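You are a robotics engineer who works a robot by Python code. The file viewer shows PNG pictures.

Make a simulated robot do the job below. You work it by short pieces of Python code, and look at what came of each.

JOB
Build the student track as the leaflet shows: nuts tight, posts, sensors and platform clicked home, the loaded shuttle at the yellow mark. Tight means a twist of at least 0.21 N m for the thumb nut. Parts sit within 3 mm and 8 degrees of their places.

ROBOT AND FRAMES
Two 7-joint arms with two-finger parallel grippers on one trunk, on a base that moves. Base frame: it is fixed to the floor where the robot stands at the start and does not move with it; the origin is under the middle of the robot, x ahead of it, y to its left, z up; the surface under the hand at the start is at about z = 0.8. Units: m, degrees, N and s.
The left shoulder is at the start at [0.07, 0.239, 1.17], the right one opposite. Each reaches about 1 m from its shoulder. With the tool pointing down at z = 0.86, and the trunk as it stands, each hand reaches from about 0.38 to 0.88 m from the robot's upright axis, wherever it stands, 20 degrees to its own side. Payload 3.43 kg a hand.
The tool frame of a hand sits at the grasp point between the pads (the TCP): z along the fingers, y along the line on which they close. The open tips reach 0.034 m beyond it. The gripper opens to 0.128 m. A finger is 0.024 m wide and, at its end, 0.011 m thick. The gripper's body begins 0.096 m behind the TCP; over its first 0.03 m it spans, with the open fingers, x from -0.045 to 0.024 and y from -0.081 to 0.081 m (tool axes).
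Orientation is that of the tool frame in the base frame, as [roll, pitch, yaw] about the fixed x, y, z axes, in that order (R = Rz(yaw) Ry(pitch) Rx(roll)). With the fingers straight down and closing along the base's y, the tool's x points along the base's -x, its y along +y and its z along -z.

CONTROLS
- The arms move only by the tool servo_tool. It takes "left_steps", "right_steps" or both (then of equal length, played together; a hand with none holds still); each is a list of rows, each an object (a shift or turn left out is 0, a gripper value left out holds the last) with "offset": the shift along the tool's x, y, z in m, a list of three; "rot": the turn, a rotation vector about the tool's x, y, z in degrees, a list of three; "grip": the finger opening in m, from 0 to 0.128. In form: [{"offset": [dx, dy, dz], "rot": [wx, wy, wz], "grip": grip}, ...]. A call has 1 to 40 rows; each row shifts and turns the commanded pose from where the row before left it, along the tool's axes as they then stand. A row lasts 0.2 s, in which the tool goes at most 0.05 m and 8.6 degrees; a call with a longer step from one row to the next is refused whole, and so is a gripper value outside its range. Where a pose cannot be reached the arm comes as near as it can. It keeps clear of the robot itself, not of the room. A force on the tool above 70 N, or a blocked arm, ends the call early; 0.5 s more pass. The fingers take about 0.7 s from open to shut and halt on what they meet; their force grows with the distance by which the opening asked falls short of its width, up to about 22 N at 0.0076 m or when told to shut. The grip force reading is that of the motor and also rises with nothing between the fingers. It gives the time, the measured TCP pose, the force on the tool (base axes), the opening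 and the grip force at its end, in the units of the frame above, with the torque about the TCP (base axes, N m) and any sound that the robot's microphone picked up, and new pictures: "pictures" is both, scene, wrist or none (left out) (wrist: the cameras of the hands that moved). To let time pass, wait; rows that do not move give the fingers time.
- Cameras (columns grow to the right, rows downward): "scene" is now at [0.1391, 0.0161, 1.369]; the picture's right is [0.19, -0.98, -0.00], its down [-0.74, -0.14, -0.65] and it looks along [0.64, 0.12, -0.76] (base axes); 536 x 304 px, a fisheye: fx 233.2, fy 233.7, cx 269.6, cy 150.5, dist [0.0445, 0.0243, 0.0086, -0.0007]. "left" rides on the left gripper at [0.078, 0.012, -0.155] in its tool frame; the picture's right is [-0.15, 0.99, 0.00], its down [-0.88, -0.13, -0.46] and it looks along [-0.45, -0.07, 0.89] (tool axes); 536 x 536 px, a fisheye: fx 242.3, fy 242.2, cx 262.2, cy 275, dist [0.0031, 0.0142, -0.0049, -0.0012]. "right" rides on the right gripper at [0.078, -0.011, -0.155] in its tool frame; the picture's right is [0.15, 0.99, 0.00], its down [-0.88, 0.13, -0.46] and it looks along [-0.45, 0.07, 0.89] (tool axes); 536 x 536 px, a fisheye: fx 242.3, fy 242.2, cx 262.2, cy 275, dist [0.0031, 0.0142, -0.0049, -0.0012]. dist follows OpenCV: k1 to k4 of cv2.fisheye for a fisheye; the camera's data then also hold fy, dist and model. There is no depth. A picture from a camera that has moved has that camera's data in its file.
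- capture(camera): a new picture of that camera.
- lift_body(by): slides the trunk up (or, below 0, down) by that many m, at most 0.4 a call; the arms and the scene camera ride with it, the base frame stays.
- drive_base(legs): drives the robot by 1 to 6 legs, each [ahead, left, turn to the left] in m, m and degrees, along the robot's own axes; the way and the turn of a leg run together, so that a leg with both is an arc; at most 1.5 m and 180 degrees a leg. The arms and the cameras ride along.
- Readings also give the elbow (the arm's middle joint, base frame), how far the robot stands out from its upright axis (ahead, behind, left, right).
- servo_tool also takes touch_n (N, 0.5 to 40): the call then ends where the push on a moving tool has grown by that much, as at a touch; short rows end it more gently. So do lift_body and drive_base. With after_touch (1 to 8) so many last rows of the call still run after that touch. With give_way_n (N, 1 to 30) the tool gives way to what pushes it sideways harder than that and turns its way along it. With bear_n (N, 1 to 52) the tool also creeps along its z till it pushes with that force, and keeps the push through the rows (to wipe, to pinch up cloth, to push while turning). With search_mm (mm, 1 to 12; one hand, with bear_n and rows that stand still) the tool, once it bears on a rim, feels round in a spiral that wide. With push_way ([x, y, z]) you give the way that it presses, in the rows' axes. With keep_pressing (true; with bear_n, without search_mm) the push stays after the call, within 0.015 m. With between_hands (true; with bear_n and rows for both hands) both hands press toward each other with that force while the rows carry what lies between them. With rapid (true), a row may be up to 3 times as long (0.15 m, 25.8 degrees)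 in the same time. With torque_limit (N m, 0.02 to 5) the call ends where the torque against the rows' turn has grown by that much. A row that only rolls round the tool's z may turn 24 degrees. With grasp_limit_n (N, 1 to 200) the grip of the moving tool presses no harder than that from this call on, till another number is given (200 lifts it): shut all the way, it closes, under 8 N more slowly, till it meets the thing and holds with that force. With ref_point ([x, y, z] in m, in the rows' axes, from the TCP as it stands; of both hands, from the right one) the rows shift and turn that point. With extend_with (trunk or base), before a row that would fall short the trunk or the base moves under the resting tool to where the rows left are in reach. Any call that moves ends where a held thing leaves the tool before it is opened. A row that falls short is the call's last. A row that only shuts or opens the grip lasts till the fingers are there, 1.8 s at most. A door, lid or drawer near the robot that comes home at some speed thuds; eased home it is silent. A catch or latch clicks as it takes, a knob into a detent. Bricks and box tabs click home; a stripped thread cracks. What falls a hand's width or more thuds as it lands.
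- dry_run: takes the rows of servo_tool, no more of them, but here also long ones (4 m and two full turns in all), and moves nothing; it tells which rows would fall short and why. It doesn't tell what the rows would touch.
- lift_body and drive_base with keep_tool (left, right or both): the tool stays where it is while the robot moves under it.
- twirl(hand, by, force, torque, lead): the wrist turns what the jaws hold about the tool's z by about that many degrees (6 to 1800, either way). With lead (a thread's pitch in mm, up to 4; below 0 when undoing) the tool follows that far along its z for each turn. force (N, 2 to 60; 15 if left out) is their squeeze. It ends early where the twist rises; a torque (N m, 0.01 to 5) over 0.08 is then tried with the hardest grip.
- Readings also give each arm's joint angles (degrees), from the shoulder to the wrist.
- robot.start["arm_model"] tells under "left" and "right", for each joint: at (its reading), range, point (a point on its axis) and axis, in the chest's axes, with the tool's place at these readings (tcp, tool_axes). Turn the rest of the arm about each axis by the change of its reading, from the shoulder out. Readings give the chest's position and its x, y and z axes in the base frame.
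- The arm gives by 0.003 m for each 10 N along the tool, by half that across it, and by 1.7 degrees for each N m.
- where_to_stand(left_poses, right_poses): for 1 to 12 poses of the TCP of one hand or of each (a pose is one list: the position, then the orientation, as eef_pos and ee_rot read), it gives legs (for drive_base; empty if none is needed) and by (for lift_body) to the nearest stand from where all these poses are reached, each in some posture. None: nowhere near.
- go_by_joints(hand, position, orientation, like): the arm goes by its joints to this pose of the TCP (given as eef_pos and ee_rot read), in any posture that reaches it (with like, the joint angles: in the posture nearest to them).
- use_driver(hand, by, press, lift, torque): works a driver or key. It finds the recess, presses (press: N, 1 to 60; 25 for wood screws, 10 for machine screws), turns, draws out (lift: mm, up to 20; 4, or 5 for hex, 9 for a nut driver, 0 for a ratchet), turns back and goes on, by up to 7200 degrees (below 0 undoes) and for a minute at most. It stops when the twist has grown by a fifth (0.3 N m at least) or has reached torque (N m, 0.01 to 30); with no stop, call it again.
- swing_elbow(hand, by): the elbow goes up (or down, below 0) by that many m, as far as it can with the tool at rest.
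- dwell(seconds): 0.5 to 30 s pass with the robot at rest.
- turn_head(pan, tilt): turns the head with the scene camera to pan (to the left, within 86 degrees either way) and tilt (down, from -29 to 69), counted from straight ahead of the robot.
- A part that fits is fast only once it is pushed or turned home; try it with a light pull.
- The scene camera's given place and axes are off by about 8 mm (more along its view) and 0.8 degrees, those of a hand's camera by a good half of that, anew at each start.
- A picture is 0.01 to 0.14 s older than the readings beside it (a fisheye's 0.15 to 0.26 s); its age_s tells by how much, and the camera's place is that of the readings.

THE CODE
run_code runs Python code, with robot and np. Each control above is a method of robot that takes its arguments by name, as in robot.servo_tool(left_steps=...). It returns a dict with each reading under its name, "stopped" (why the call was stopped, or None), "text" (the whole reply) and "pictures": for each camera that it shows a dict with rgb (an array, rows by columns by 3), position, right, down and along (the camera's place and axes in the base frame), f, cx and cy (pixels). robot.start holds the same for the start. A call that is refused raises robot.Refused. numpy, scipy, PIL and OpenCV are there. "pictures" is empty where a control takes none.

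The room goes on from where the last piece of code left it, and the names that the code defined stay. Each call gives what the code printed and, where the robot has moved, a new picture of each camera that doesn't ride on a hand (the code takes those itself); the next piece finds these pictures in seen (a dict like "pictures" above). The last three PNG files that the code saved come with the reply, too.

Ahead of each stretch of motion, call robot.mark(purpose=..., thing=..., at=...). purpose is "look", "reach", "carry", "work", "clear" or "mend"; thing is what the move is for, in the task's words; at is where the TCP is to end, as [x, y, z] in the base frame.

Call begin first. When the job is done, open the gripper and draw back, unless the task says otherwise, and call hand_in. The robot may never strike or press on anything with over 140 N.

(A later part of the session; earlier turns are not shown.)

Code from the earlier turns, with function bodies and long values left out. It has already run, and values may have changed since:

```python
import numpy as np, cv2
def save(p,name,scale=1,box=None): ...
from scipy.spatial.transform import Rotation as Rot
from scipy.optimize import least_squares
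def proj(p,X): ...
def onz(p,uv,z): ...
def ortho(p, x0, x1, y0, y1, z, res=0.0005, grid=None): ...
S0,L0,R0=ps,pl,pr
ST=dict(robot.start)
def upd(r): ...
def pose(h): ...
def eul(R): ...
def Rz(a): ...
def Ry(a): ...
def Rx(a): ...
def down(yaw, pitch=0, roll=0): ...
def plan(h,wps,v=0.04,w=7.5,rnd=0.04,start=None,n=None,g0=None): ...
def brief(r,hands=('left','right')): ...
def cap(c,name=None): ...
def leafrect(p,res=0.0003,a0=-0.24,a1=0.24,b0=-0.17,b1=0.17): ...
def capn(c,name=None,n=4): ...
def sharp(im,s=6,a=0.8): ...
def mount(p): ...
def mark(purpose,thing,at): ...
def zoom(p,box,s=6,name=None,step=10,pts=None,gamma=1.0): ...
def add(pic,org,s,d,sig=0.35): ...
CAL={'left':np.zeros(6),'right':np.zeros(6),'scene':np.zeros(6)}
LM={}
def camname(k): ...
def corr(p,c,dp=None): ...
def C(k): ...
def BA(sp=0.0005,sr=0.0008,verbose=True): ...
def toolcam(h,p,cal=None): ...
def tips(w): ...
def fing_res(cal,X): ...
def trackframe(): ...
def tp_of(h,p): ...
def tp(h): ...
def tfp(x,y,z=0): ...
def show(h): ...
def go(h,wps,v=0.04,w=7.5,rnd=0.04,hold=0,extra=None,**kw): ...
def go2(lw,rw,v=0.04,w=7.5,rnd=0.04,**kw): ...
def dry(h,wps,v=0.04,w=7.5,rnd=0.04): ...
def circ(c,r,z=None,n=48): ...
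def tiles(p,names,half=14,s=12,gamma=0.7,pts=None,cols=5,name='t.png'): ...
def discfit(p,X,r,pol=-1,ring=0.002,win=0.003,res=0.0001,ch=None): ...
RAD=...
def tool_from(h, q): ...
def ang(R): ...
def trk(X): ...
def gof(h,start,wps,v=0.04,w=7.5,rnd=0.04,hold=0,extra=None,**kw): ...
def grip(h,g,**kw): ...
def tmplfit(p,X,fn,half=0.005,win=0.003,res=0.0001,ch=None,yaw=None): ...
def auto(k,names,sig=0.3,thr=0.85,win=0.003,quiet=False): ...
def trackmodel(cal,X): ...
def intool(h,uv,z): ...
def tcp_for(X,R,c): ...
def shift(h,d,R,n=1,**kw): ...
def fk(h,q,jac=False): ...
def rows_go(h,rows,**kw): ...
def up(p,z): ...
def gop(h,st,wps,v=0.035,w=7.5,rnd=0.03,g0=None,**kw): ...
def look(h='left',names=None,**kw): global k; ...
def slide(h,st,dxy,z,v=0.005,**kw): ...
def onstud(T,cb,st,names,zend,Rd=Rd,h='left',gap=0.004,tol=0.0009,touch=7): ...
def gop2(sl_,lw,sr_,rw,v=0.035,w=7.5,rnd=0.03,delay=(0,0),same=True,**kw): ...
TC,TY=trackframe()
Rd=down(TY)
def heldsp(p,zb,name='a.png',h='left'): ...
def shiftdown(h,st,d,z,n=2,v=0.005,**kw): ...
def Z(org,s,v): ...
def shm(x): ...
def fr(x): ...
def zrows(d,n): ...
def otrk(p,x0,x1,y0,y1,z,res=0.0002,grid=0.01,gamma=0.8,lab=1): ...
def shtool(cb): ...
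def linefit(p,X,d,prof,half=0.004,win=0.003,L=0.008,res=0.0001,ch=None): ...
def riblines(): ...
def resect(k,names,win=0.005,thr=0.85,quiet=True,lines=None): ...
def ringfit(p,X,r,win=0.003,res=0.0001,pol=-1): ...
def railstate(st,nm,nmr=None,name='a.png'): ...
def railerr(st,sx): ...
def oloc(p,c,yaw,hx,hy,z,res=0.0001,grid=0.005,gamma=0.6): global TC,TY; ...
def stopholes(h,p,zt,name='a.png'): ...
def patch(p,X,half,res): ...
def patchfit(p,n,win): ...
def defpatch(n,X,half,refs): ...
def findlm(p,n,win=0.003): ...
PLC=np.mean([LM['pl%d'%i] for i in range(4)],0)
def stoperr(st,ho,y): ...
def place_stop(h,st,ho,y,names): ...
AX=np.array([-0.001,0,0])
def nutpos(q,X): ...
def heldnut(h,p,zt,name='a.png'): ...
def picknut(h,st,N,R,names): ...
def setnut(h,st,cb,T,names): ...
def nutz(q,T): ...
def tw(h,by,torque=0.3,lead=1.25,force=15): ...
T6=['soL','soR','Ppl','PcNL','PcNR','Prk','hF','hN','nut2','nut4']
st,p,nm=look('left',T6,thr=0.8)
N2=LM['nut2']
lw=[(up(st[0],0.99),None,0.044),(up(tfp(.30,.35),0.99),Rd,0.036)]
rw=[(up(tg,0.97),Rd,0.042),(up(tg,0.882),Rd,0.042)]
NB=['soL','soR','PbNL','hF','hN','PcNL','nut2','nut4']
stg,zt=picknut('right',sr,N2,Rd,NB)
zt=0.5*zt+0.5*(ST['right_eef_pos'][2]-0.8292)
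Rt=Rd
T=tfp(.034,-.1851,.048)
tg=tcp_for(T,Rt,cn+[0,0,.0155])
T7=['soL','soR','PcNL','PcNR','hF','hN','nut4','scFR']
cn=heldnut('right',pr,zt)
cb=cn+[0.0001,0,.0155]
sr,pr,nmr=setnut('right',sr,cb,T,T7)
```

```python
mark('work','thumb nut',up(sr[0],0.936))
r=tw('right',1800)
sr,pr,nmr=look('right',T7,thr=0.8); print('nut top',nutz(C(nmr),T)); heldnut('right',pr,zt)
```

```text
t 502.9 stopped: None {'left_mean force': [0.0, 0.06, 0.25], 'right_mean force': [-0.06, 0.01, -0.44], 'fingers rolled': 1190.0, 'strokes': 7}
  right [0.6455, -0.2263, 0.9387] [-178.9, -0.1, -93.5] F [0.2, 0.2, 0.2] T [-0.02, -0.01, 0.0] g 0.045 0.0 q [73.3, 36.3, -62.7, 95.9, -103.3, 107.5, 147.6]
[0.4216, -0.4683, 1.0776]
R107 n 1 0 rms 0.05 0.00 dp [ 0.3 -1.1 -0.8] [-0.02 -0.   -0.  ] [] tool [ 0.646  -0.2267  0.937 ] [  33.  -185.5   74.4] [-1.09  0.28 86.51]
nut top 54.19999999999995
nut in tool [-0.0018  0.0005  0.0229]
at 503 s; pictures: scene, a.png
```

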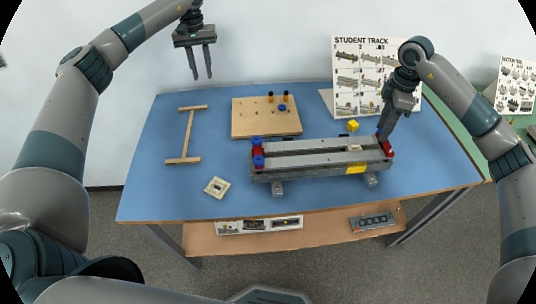

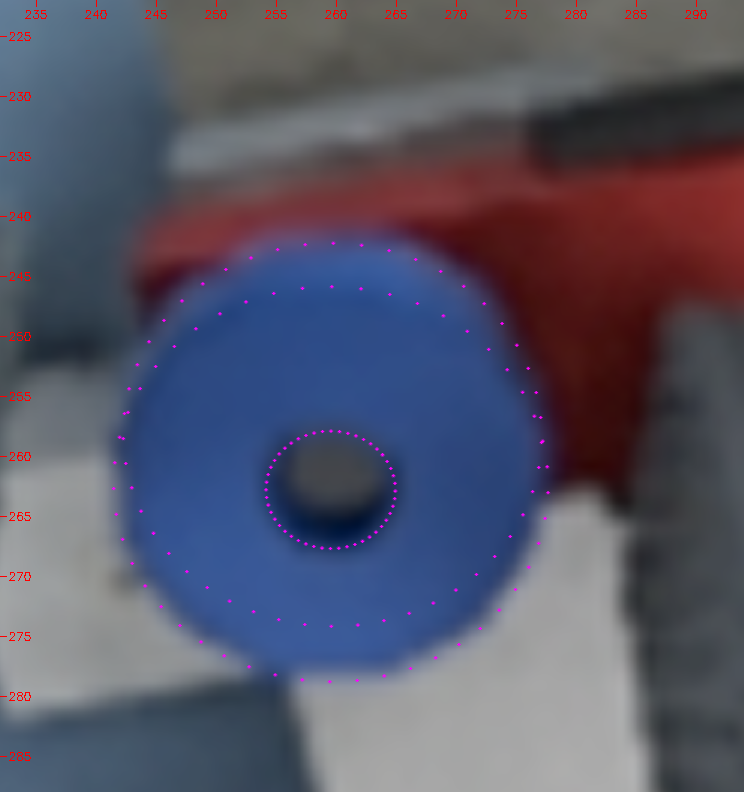

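```python
r=tw('right',720)
sr,pr,nmr=look('right',T7,thr=0.8); print('nut top',nutz(C(nmr),T)); heldnut('right',pr,zt)
```

```text
t 537.5 stopped: the twist at the wrist rose to the torque asked for {'left_mean force': [-0.11, -0.01, 0.07], 'right_mean force': [-0.05, 0.18, 0.05], 'fingers rolled': 339.0, 'strokes': 4}
  right [0.6449, -0.2273, 0.936] [-179.1, -0.5, -77.4] F [-0.2, 0.6, 0.3] T [0.05, 0.01, 0.0] g 0.045 0.0 q [73.3, 36.3, -62.6, 95.7, -103.4, 107.7, 131.3]
[0.4216, -0.4683, 1.0776]
R108 n 1 0 rms 0.09 0.00 dp [ 2.1 -0.7 -0.7] [-0.01 -0.02 -0.01] [] tool [ 0.6468 -0.2282  0.9364] [  33.4 -187.2   73.8] [ -0.74   0.57 102.58]
nut top 52.59999999999996
nut in tool [-0.0032  0.0003  0.0229]
at 538 s; pictures: scene, a.png
```

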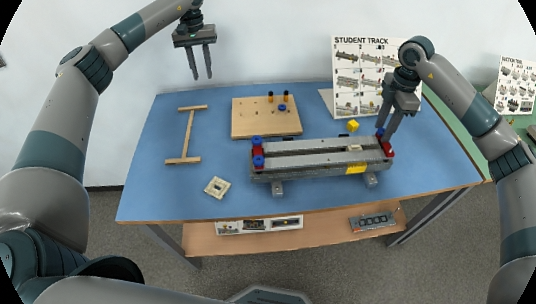

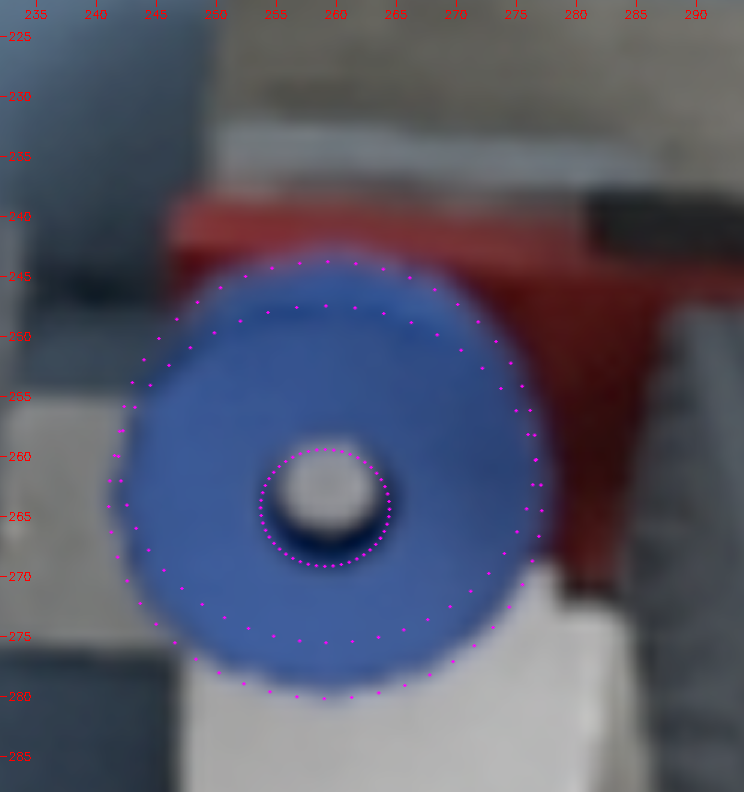

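```python
N4=LM['nut4']; Rn4=down(TY-100); tg=tcp_for(N4,Rn4,AX)
w_=[(up(sr[0],0.99),None,0.044),(up(tfp(.13,-.05),0.99),down(-170),0.042),(up(tg,0.965),Rn4,0.041),(up(tg,0.890),Rn4,0.041)]
print(robot.dry_run(right_steps=plan('right',w_,0.035,8,0.025,start=sr))['text'])
mark('reach','thumb nut',up(tg,0.8515))
gop('right',sr,w_,w=8,rnd=0.025)
for n,yy in(('hp1',.233),('hp2',.175)):
    uv,Y,cc=discfit(C('L100') if False else C('L96'),tfp(.3186,yy,-.0488),.0033,win=0.003); LM[n]=Y; RAD[n]=.0033; print(n,trk(Y),cc)
NB=['soL','PbNL','hp1','hp2','nut4','scFL']
sr,pr,nmr=look('right',NB,thr=0.8); print((tg-sr[0])*1e3); save(pr,'r.png',2)
```

```text
right hand would fall short: row 23, 24, 25 (row 23: the arm is stretched; short by 0.011 m and 5.0 degrees; no clear posture reaches the last pose from here; it does with the base 0.1 m ahead and 0.0 to the left; it does with the tool turned by [24.0, -19.0, 0.0] degrees about the base axes; with extend_with the robot looks for a place from which the rows are in reach)
t 543.0 stopped: None {'right hand out of reach, approached as far as the arm can': 'row 23 (row 23: the arm is stretched; short by 0.012 m and 5.0 degrees)', "right joints allow a turn about the tool's z of": [230.0, -120.0]}
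  right [0.7775, 0.0742, 0.9713] [179.9, 0.0, 83.6] F [0.8, 0.3, 0.6] T [0.02, -0.02, -0.03] g 0.0417 0.1 q [93.2, -19.4, -86.0, 10.0, -92.4, 93.0, -54.1]
hp1 [318.6 232.8 -48.8] 0.9816992878913879
hp2 [318.4 175.1 -48.8] 0.9807893633842468
R109 n 6 0 rms 0.28 0.00 dp [ 1.1  2.1 -1.4] [ 0.04 -0.03  0.02] [('scFL', [0.7, -0.2])] tool [0.7797 0.0746 0.9698] [247.5  64.9 107.2] [  0.07   0.29 -96.35]
[  11.9884   21.4779 -140.5529]
at 543 s; pictures: scene, r.png
```

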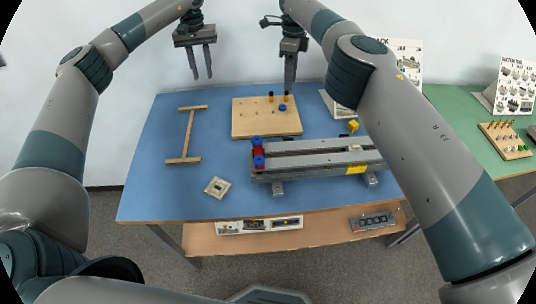

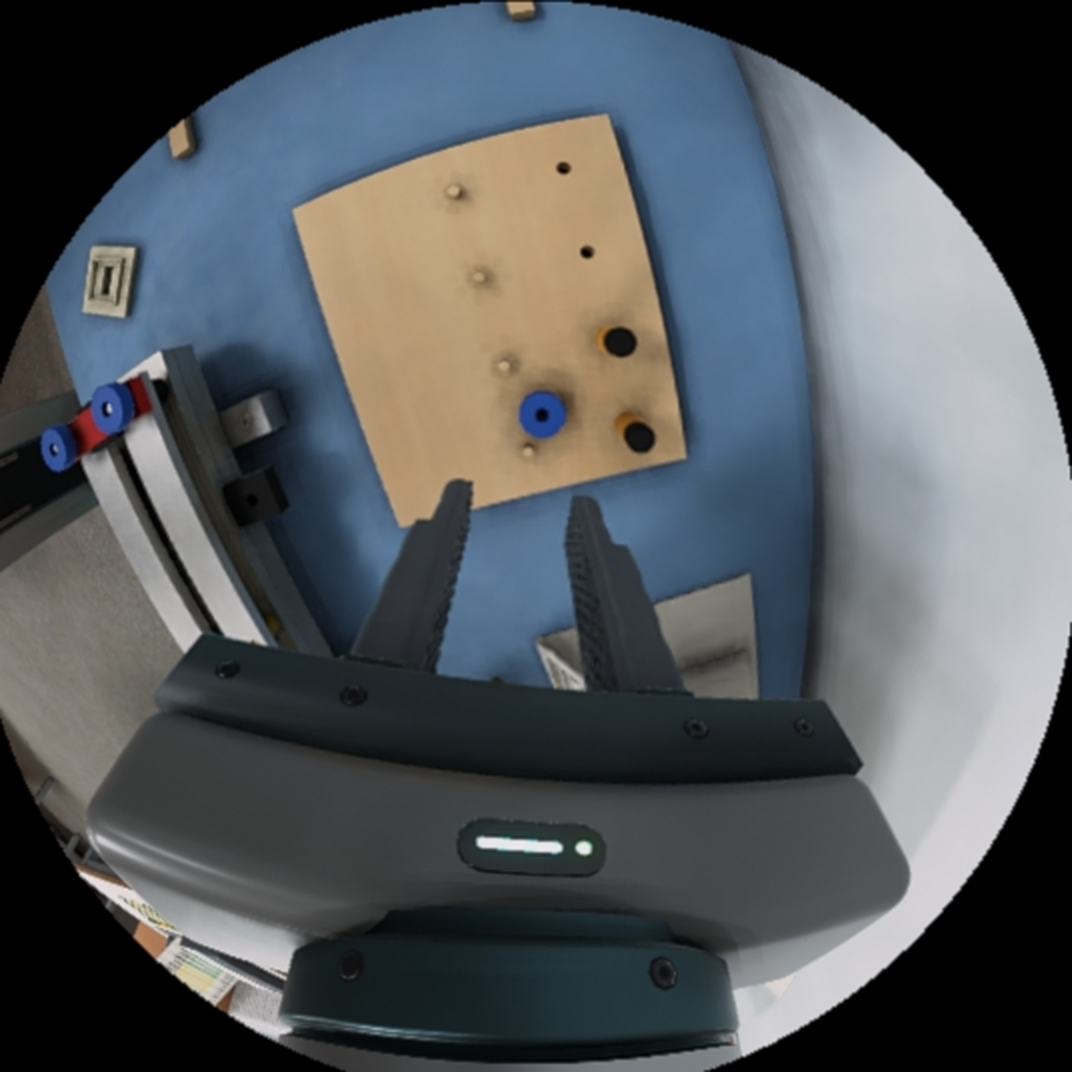

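```python
def P6(p,R): return [float(a) for a in np.r_[p,eul(R)]]
rp=[P6(up(tg,0.8515),Rn4),P6(up(tfp(-.034,-.185),0.94),Rn4),P6([0.75,-0.161,0.84],down(-30)),P6(up(tfp(0,-.09),0.94),down(TY))]
lp=[P6(up(LM['se2'],0.87),Rd),P6(up(LM['se1'],0.87),Rd),P6(up(LM['soR'],0.91),Rd),P6(up(PLC,0.835),Rd),P6(up(tfp(0,-.09),0.93),Rd)]
print(robot.where_to_stand(left_poses=lp,right_poses=rp)['text'])
print(ST['stands out'],ST['robot x, y, heading'])
S=capn('scene'); q=corr(S,CAL['scene'])
# front edge of the lower shelf and the base, from two cameras
print('table edge distance',np.dot(onz(C('S0') if False else corr(S0,CAL['scene']),np.array([900,612])/3,0.797)[:2],Rz(TY)[:2,0]))
```

```text
legs: None
by: None
[0.845, 0.299, 0.557, 0.314] [0.002, -0.0003, 0.0]
table edge distance 0.41090746723289184
at 543 s; pictures: scene
```

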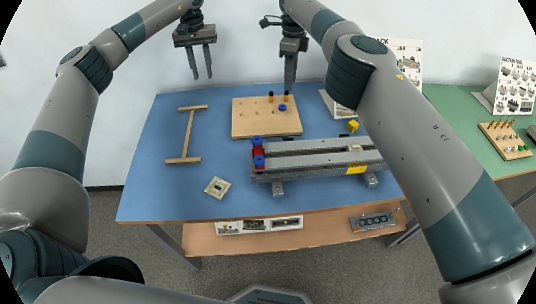

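```python
def dtest(h,ps_,dx):
    st=tp(h); rows=[];p,R=st
    for q in ps_:
        pn=np.array(q[:3])-dx; Rn_=Rot.from_euler('xyz',q[3:],degrees=True).as_matrix()
        for pz in (up(pn,0.98),pn,up(pn,0.98)):
            rows.append({'offset':[float(a) for a in R.T@(pz-p)],'rot':[float(a) for a in np.degrees(Rot.from_matrix(R.T@Rn_).as_rotvec())]}); p,R=pz,Rn_
    print(h,robot.dry_run(**{h+'_steps':rows})['text'])
for dx in([0.06,0,0],):
    dtest('right',rp,np.array(dx)); dtest('left',lp,np.array(dx))
dtest('left',lp[:2],np.zeros(3))
for a,b in((None,rp[:2]),(lp[:3],None),(lp[3:],None)):
    print(robot.where_to_stand(**({'left_poses':a} if a else {'right_poses':b}))['text'])
```

```text
right every row is in reach
left left hand would fall short: row 1, 2, 3, 4, 5, 6, 7, 8, 9, 10, 11, 12, 13, 14, 15 (row 1: the arm would meet the other arm; short by 0.097 m and 0.0 degrees; the last pose is in reach with the trunk moved by 0.15 m; with extend_with the robot looks for a place from which the rows are in reach)
left left hand would fall short: row 1, 2, 3, 4, 5, 6 (row 1: the arm would meet the other arm; short by 0.058 m and 0.0 degrees; another posture of the arm reaches the last pose; with extend_with the robot looks for a place from which the rows are in reach)
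legs: [[0.075, 0.15, 0.0], [0.0, 0.0, 15.0]]
by: 0.0
legs: [[0.075, 0.0, 0.0], [0.0, 0.0, -30.0]]
by: 0.0
legs: [[0.0, -0.075, 0.0]]
by: 0.1
at 543 s; pictures: scene
```

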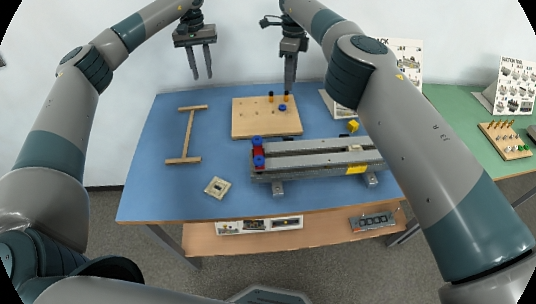

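```python
mark('reach','thumb nut',up(tg,0.8515))
r=upd(robot.drive_base(legs=[[0.05,0,0]],keep_tool='both')); brief(r); print(r['robot x, y, heading'])
sr,pr,nmr=look('right',NB,thr=0.8,win=0.008); stl,pl,nml=look('left',NB+['Prk'],thr=0.8,win=0.008); save(pl,'l.png',2)
```

```text
t 544.1 stopped: None {'cut short': 'leg 1'}
  left [0.7457, 0.3627, 0.9925] [-179.7, 0.1, -163.0] F [-0.8, -0.5, -1.0] T [0.02, 0.02, 0.0] g 0.0359 0.1 q [90.2, 38.3, -79.1, 65.1, -94.6, 99.7, -136.7]
  right [0.7757, 0.0781, 0.9722] [179.7, -0.2, 84.5] F [0.3, -0.1, -0.5] T [-0.03, -0.01, -0.01] g 0.0417 0.0 q [93.6, -24.3, -84.9, -0.2, -93.6, 92.6, -60.3]
[0.0038, -0.0011, 0.1]
R110 n 6 0 rms 0.27 0.00 dp [ 1.3  2.2 -1.3] [ 0.04 -0.03 -0.  ] [('scFL', [0.5, -0.4])] tool [0.7772 0.0794 0.9706] [246.5  70.2 108. ] [  0.37   0.15 -95.55]
L111 n 6 0 rms 0.32 0.00 dp [ 0.7 -1.7  0.3] [-0.01 -0.01  0.03] [('scFL', [0.5, 0.5]), ('Prk', [-0.7, -0.4])] tool [0.7473 0.3627 0.9902] [299.  350.1 127.6] [-0.34 -0.05 16.94]
at 544 s; pictures: scene, l.png
```

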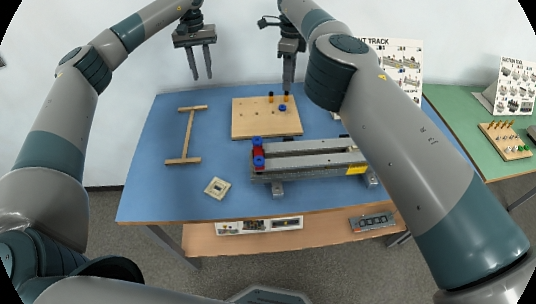

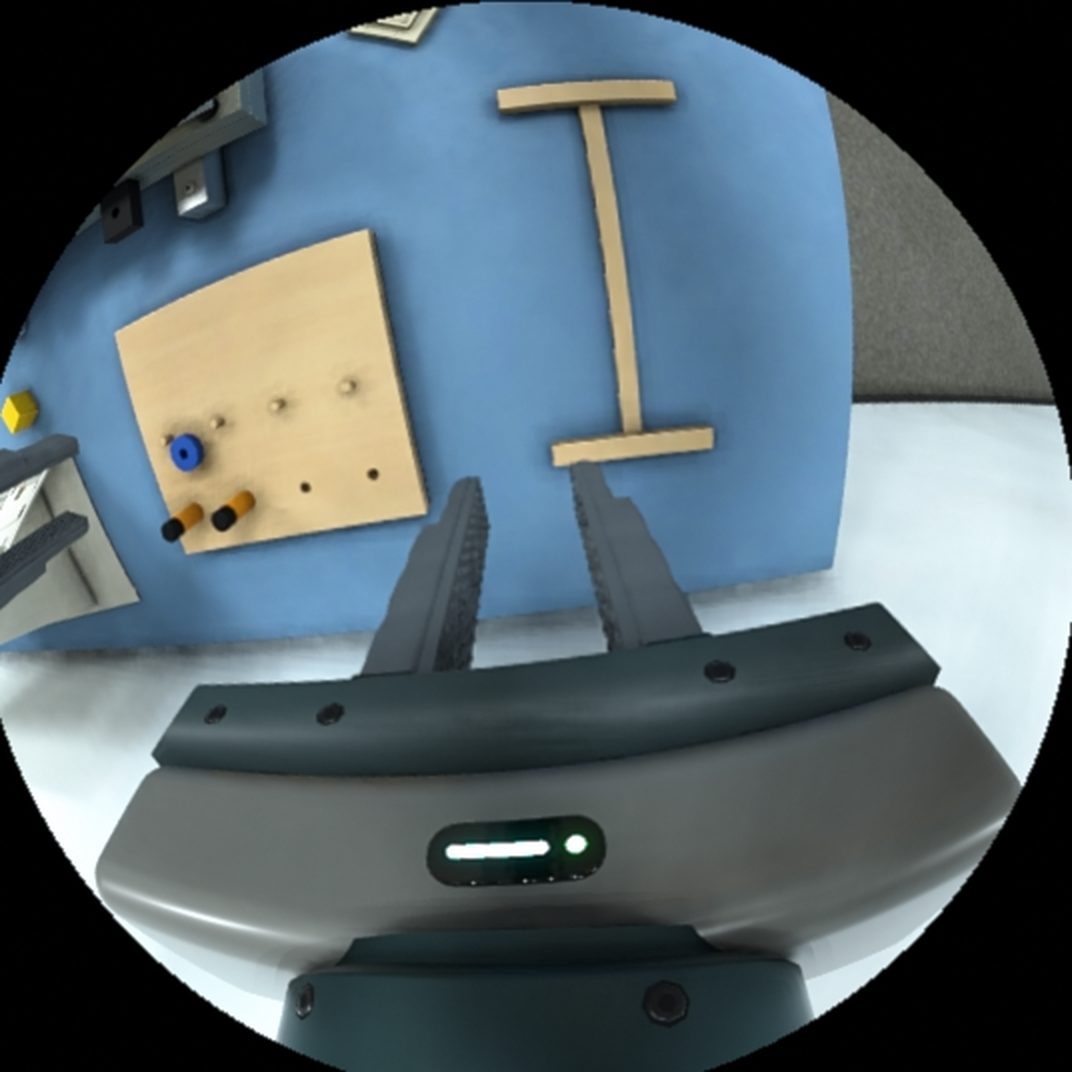

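```python
print(ST['text'][-400:])
w_=[(sr[0]+[-0.040,-0.012,0],down(-90))]
txt=robot.dry_run(right_steps=plan('right',w_,0.015,5,start=sr))['text']; print(txt)
if txt.startswith('every'):
    mark('mend','thumb nut',w_[0][0])
    gop('right',sr,w_,v=0.015,w=5)
    if ST['right_joint angles'][3]>20:
        mark('reach','thumb nut',up(tg,0.8515))
        r=upd(robot.drive_base(legs=[[0.05,0,0]],keep_tool='left')); brief(r); print(r['robot x, y, heading'])
sr,pr,nmr=look('right',NB,thr=0.8,win=0.008); stl,pl,nml=look('left',NB+['Prk'],thr=0.8,win=0.008)
```

```text
ht_joint angles: [93.6, -24.3, -84.9, -0.2, -93.6, 92.6, -60.3]
right_elbow: [0.4475, -0.031, 1.1946]
trunk travel left (down, up): [-0.649, 0.291]
robot x, y, heading: [0.0038, -0.0011, 0.1]
stands out: [0.84, 0.299, 0.559, 0.316]
chest position: [0.007, 0.0026, 1.1686]
chest axes: [[1.0, 0.0001, -0.005], [-0.0001, 1.0, -0.0022], [0.005, 0.0022, 1.0]]
head pan, tilt: [10.7, 48.9]
cut short: leg 1
right hand would fall short: row 1, 2, 3, 4, 5 (row 1: joint 2, 4 at its end (1 is at the shoulder); short by 0.006 m and 1.0 degrees; another posture of the arm reaches the last pose; with extend_with the robot looks for a place from which the rows are in reach)
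R112 n 6 0 rms 0.28 0.00 dp [ 1.3  2.2 -1.3] [ 0.04 -0.03 -0.  ] [('scFL', [0.5, -0.4])] tool [0.7772 0.0794 0.9706] [246.5  70.2 108. ] [  0.37   0.15 -95.55]
L113 n 6 0 rms 0.32 0.00 dp [ 0.7 -1.7  0.3] [-0.01 -0.01  0.03] [('scFL', [0.5, 0.5]), ('Prk', [-0.6, -0.4])] tool [0.7473 0.3627 0.9901] [299.  350.1 127.6] [-0.34 -0.05 16.94]
at 544 s; pictures: scene
```

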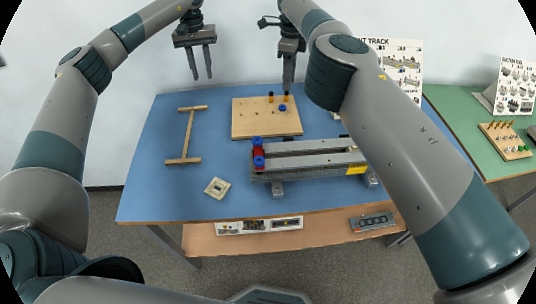

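```python
tgt_p=sr[0]+[-0.040,-0.012,0]; tgt_R=down(-90)
q0=np.array(ST['right_joint angles']); X0,R0f=fk('right',q0); off=sr[0]-X0
def ikf(q):
    X,R=fk('right',q); return np.r_[(X+off-tgt_p)*1e3,np.degrees(Rot.from_matrix(R@tgt_R.T).as_rotvec()),(q[[0,2]]-[92,-86])*0.1]
s_=least_squares(ikf,[92,-3,-86,45,-92,92,-45]); q1=s_.x; print(np.round(q1,1),np.round(s_.fun,2))
for t in np.linspace(0,1,6): print(np.round(fk('right',q0+(q1-q0)*t)[0]+off,3))
mark('mend','thumb nut',tgt_p)
r=upd(robot.go_by_joints(hand='right',position=[float(a) for a in tgt_p],orientation=[float(a) for a in eul(tgt_R)],like=[float(a) for a in q1])); brief(r)
```

```text
[ 92.2  -3.6 -85.9  48.  -91.   94.4 -38.3] [-0.   -0.   -0.    0.   -0.    0.    0.02  0.01]
[0.777 0.079 0.971]
[0.779 0.082 0.972]
[0.776 0.083 0.973]
[0.768 0.081 0.973]
[0.755 0.075 0.972]
[0.737 0.067 0.971]
t 547.0 stopped: None {}
  left [0.7459, 0.3625, 0.9923] [-179.7, 0.0, -163.2] F [-0.1, -0.5, 0.0] T [-0.03, 0.03, 0.02] g 0.0359 0.1 q [89.9, 38.4, -79.1, 65.2, -94.7, 99.3, -136.7]
  right [0.7368, 0.0684, 0.9713] [-179.9, 0.1, 90.0] F [0.1, -0.9, -0.4] T [0.0, 0.0, -0.01] g 0.0417 0.0 q [91.2, -4.3, -84.5, 47.0, -93.0, 94.7, -38.8]
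at 547 s; pictures: scene
```

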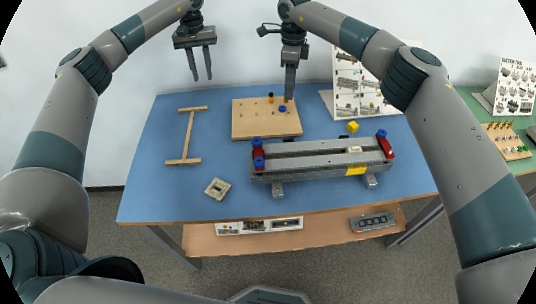

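```python
mark('reach','thumb nut',up(tg,0.8515))
r=upd(robot.drive_base(legs=[[0.055,0,0]],keep_tool='left')); brief(r); print(r['robot x, y, heading'])
sr,pr,nmr=look('right',NB,thr=0.8,win=0.008); stl,pl,nml=look('left',NB+['Prk'],thr=0.8,win=0.008); save(pr,'r.png',2)
```

```text
t 549.1 stopped: None {}
  left [0.746, 0.3638, 0.9909] [-179.7, 0.0, -163.2] F [0.1, 0.2, 0.6] T [0.01, 0.01, 0.0] g 0.0359 0.0 q [88.6, 45.7, -78.1, 80.8, -92.8, 100.2, -128.4]
  right [0.7927, 0.0656, 0.9695] [-179.8, 0.1, 90.0] F [-0.3, -0.4, -0.5] T [0.02, 0.0, 0.0] g 0.0417 0.0 q [91.1, -4.2, -84.5, 47.1, -93.0, 94.7, -38.7]
[0.054, 0.0011, 0.0]
R114 n 6 0 rms 0.25 0.00 dp [ 1.7  1.3 -0.7] [ 0.03 -0.03 -0.01] [] tool [0.7932 0.0688 0.9693] [258.8  55.4 106.7] [ -0.12  -0.03 -90.06]
L115 n 6 0 rms 0.25 0.00 dp [ 0.1 -1.1  0.5] [-0.01 -0.01  0.01] [('scFL', [0.6, 0.2])] tool [0.7468 0.3624 0.9906] [298.5 350.  128. ] [-0.17 -0.   16.94]
at 549 s; pictures: scene, r.png
```

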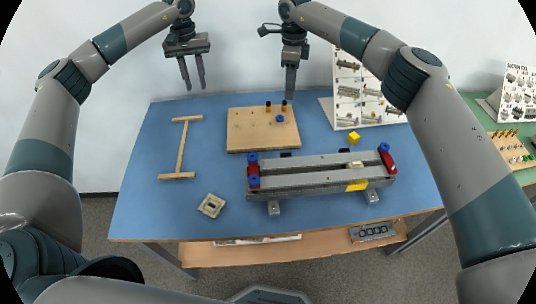

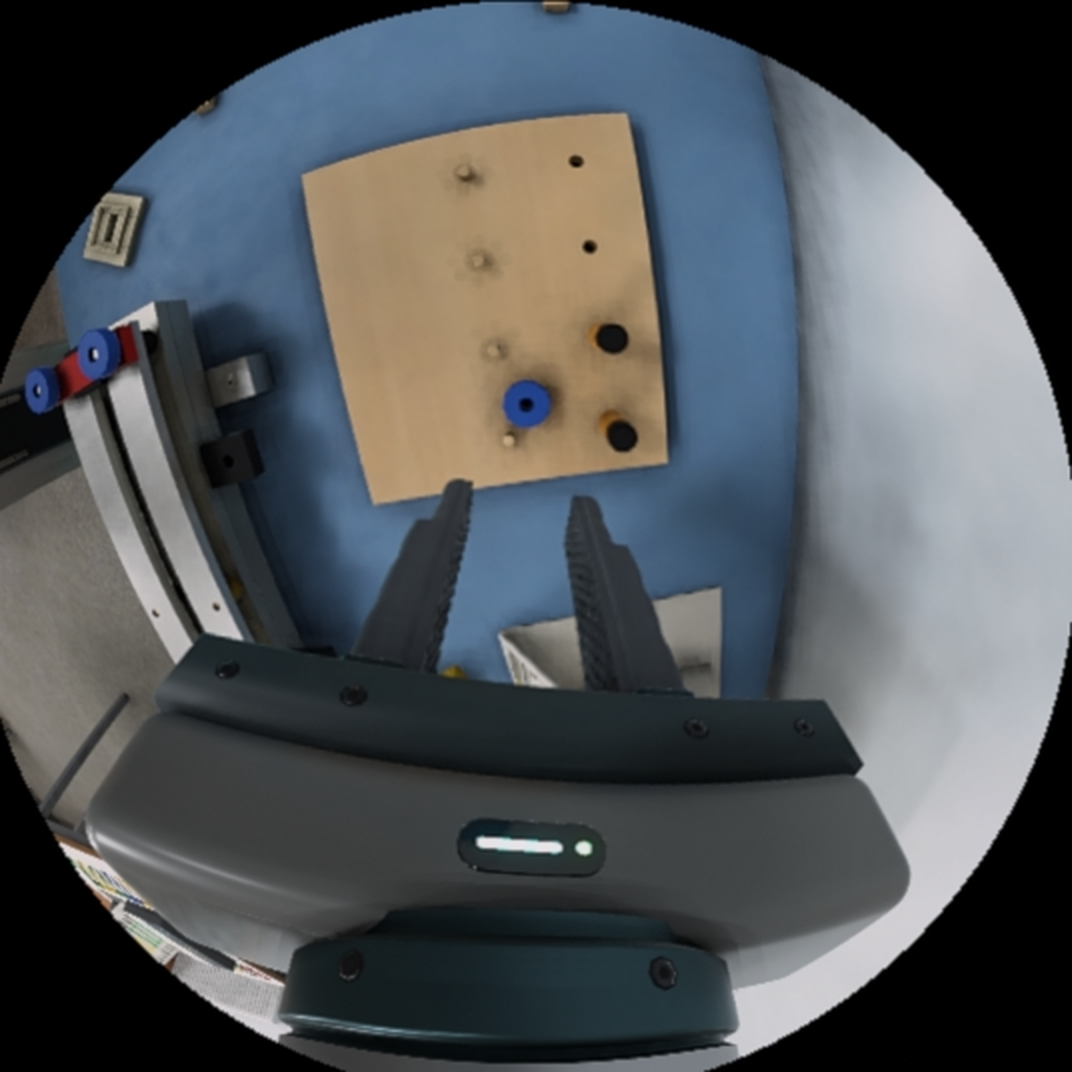

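```python
def rows_go(h,rows,**kw):
    txt=robot.dry_run(**{h+'_steps':rows})['text']
    if not txt.startswith('every'): raise RuntimeError(txt)
    r=upd(robot.servo_tool(**{h+'_steps':rows},**kw)); brief(r,[h]); return r
Rn4=down(TY-104); tg=tcp_for(N4,Rn4,AX)
print(robot.dry_run(right_steps=plan('right',[(up(tg,0.93),Rn4),(up(tg,0.8515),Rn4)],0.03,8,0.02,start=sr))['text'])
gop('right',sr,[(up(tg,0.93),Rn4,0.041),(up(tg,0.890),Rn4,0.041)],v=0.025,rnd=0.02)
sr,pr,nmr=look('right',NB,thr=0.8); print((tg-sr[0])*1e3)
fing=lambda st,w,z:np.array([st[0]+st[1]@np.array([x,s_*y,0]) for s_ in(-1,1) for x in np.linspace(-.012,.012,7) for y in(w/2,w/2+.011)])*[1,1,0]+[0,0,z]
zoom(pr,(200,200,340,310),8,'a.png',gamma=0.8,pts=proj(C(nmr),np.r_[circ(N4,.0148),fing((tg,Rn4),.041,.8235)]))
```

```text
every row is in reach
t 550.8 stopped: None {"right joints allow a turn about the tool's z of": [220.0, -120.0]}
  right [0.7901, 0.0944, 0.8905] [179.7, 0.1, 92.4] F [0.5, -0.2, 0.0] T [0.0, -0.01, -0.01] g 0.0417 0.1 q [85.4, -8.3, -87.4, 42.1, -95.9, 88.5, -42.1]
R116 n 6 0 rms 0.30 0.00 dp [ 0.7  1.1 -0.1] [ 0.03 -0.02 -0.01] [('scFL', [0.7, -0.5])] tool [0.7919 0.0958 0.8899] [265.3  81.6  27.3] [  0.11  -0.03 -87.58]
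[ -0.1383   0.3151 -60.6419]
at 551 s; pictures: scene, a.png
```

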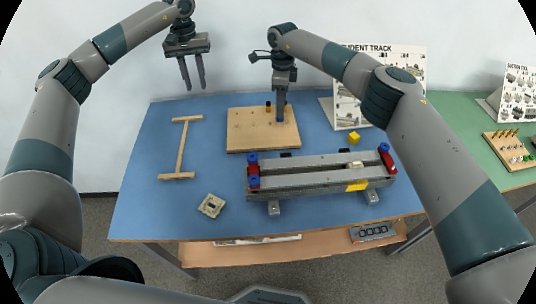

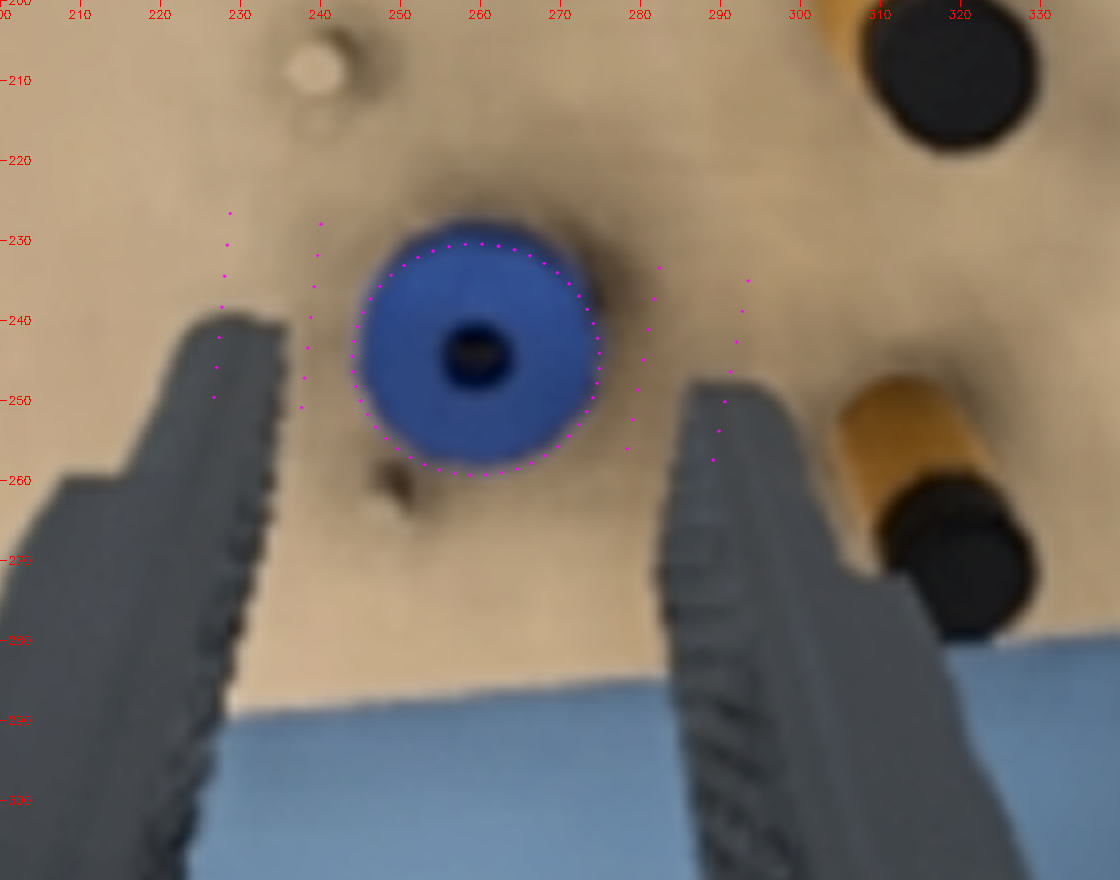

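```python
stg,zt=picknut('right',sr,N4,Rn4,NB); zt=0.5*zt+0.5*(ST['right_eef_pos'][2]-0.8292); print(zt)
cn=heldnut('right',capn('right'),zt)
Rt=down(TY-25); T=tfp(-.034,-.1851,.048); tg=tcp_for(T,Rt,cn+[0,0,.0155])
mark('carry','thumb nut',tg)
gop('right',stg,[(up(stg[0],0.925),None),(up(tfp(.13,-.02),0.99),down(TY-70)),(up(tg,0.997),Rt),(up(tg,0.966),Rt)],v=0.03,rnd=0.025)
T7=['soL','soR','PcNL','PcNR','hF','hN','scFR']
sr,pr,nmr=look('right',T7,thr=0.8); cn=heldnut('right',pr,zt); cb=cn+[0.0001,0,.0155]; print(trk(sr[0]+sr[1]@cb))
sr,pr,nmr=setnut('right',sr,cb,T,T7); heldnut('right',pr,zt); save(pr,'r.png',2)
```

```text
t 552.6 stopped: None {"right joints allow a turn about the tool's z of": [220.0, -120.0]}
  right [0.7919, 0.094, 0.8517] [179.9, 0.1, 92.8] F [0.1, -0.1, 1.4] T [-0.05, 0.01, 0.01] g 0.0417 0.1 q [82.6, -9.1, -88.6, 39.9, -97.0, 85.8, -43.8]
R117 n 4 0 rms 0.18 0.00 dp [ 0.6  2.5 -0.6] [ 0.03 -0.03 -0.  ] [] tool [0.7918 0.0958 0.852 ] [265.2  81.7 -10.6] [  0.16  -0.05 -87.11]
nut in tool before [-0.0007 -0.0001  0.0227]
t 553.2 stopped: None {'left_mean force': [-0.15, 0.28, -0.05], 'right_mean force': [0.05, -0.24, 0.22], "right joints allow a turn about the tool's z of": [220.0, -120.0]}
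  right [0.7918, 0.0942, 0.8515] [180.0, 0.1, 92.8] F [-0.1, -1.3, 0.6] T [-0.02, -0.01, -0.01] g 0.028 21.7 q [82.6, -9.2, -88.6, 39.6, -97.0, 85.9, -43.9]
0.02253211894350543
nut in tool [-0.0004  0.0002  0.0225]
t 558.3 stopped: None {"right joints allow a turn about the tool's z of": [270.0, -60.0]}
  right [0.582, -0.2464, 0.9663] [179.8, -0.4, 171.6] F [0.5, 0.1, -0.8] T [-0.03, 0.04, 0.01] g 0.028 22.2 q [86.3, 49.9, -79.7, 118.9, -88.3, 97.4, -102.7]
R118 n 3 0 rms 0.19 0.00 dp [-1.   1.  -1.9] [ 0.    0.02 -0.01] [] tool [ 0.5813 -0.246   0.9659] [ -34.5 -185.4  103.3] [ 0.14  0.42 -8.3 ]
nut in tool [-0.0005  0.0002  0.0225]
[ -34.3 -185.2   65.3]
t 559.9 stopped: None {"right joints allow a turn about the tool's z of": [270.0, -60.0]}
  right [0.5804, -0.2478, 0.9538] [179.7, -0.3, 171.6] F [-1.0, 0.0, 0.0] T [0.02, -0.05, 0.01] g 0.028 22.0 q [85.0, 50.2, -80.2, 119.1, -89.8, 96.5, -102.9]
R119 n 4 0 rms 0.17 0.00 dp [-0.2  0.5 -0.1] [ 0.   -0.01 -0.01] [] tool [ 0.5814 -0.2465  0.9531] [ -34.6 -185.9   90.5] [ 0.18  0.43 -8.37]
err [ 0.1334  0.6663 -4.5119]
t 562.4 stopped: stopped in row 10 (right hand): the force on the tool changed by as much as was asked; the commanded pose now lies on the row's line, as far along as the tool got {"right joints allow a turn about the tool's z of": [270.0, -60.0], 'stopped in row 10 (right hand)': "the force on the tool changed by as much as was asked; the commanded pose now lies on the row's line, as far along as the tool got"}
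  right [0.5811, -0.2463, 0.9428] [179.8, -0.4, 171.6] F [0.8, 0.3, 0.8] T [0.0, 0.0, -0.02] g 0.0278 22.2 q [83.9, 50.1, -80.6, 119.1, -90.9, 95.8, -103.0]
R120 n 3 0 rms 0.14 0.00 dp [ 0.7  2.  -0.6] [ 0.02 -0.01  0.01] [] tool [ 0.5814 -0.2455  0.9411] [ -34.3 -184.9   78.5] [ 0.1   0.44 -8.47]
nut bottom [ -34.1 -184.7   40.5]
nut in tool [-0.0001  0.0002  0.0225]
at 562 s; pictures: scene, a.png, r.png
```

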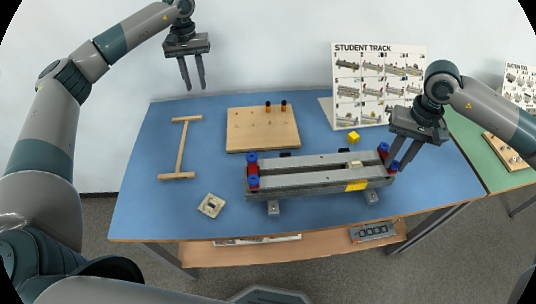

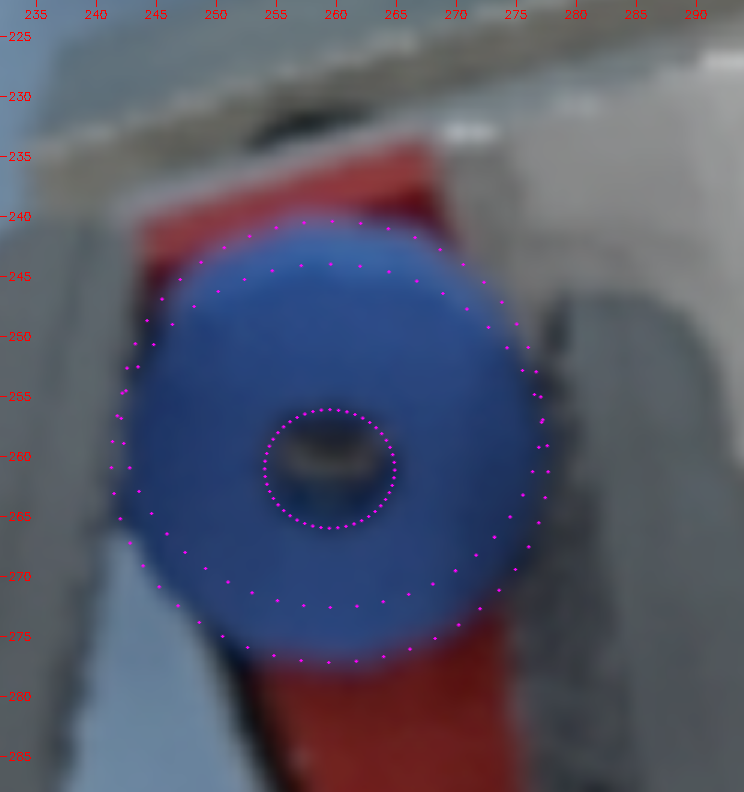

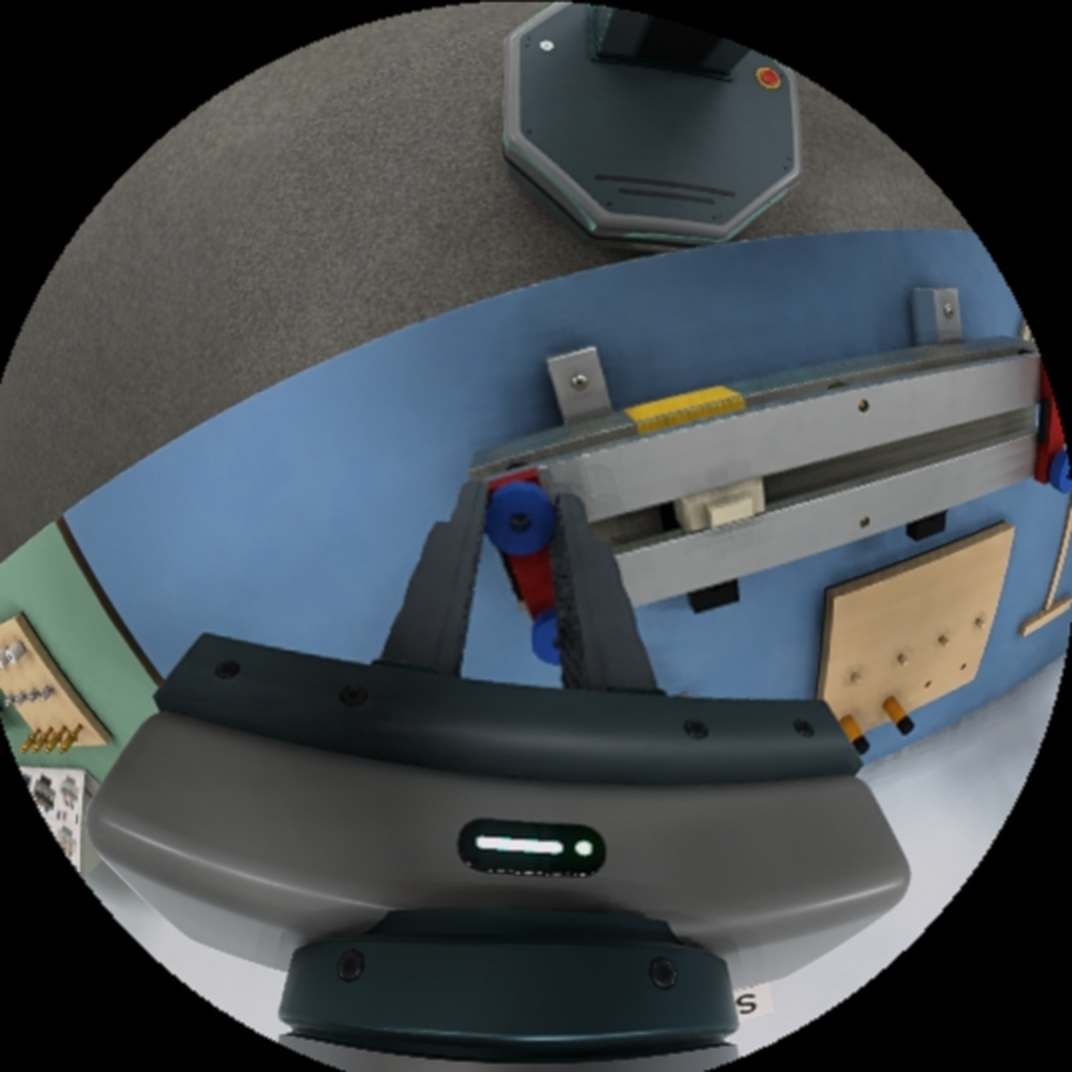

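```python
mark('work','thumb nut',up(sr[0],0.936))
r=tw('right',1800)
if r['stopped'] is None and r['fingers rolled']<1500: r=tw('right',720)
sr,pr,nmr=look('right',T7,thr=0.8); print('nut top',nutz(C(nmr),T)); heldnut('right',pr,zt); save(pr,'r.png',2)
```

```text
t 622.3 stopped: None {'left_mean force': [0.14, -0.13, -0.03], 'right_mean force': [-0.28, -0.16, 0.01], 'fingers rolled': 1150.0, 'strokes': 7}
  right [0.5801, -0.2462, 0.9394] [179.9, 0.4, -78.2] F [-0.1, -0.9, 0.3] T [0.01, 0.0, -0.03] g 0.0443 0.0 q [64.4, 44.9, -54.7, 119.5, -98.2, 112.5, 145.5]
[0.4243, -0.5241, 1.0517]
t 660.9 stopped: the twist at the wrist rose to the torque asked for {'left_mean force': [0.16, 0.22, -0.3], 'right_mean force': [-0.06, 0.21, 0.26], 'fingers rolled': 309.0, 'strokes': 5}
  right [0.5805, -0.2464, 0.9367] [180.0, 0.1, 5.6] F [-0.3, -0.1, -0.4] T [-0.01, 0.0, -0.02] g 0.0422 0.1 q [65.9, 45.4, -56.9, 119.5, -97.8, 111.2, 62.1]
[0.4266, -0.5245, 1.0595]
R121 n 4 0 rms 0.13 0.00 dp [ 4.  -0.5 -1.4] [-0.   -0.05 -0.01] [] tool [ 0.5838 -0.2453  0.9364] [ -31.9 -185.4   73.8] [  -0.04   -0.07 -174.35]
nut top 49.99999999999997
nut in tool [-0.0016 -0.0002  0.0225]
at 661 s; pictures: scene, a.png, r.png
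```

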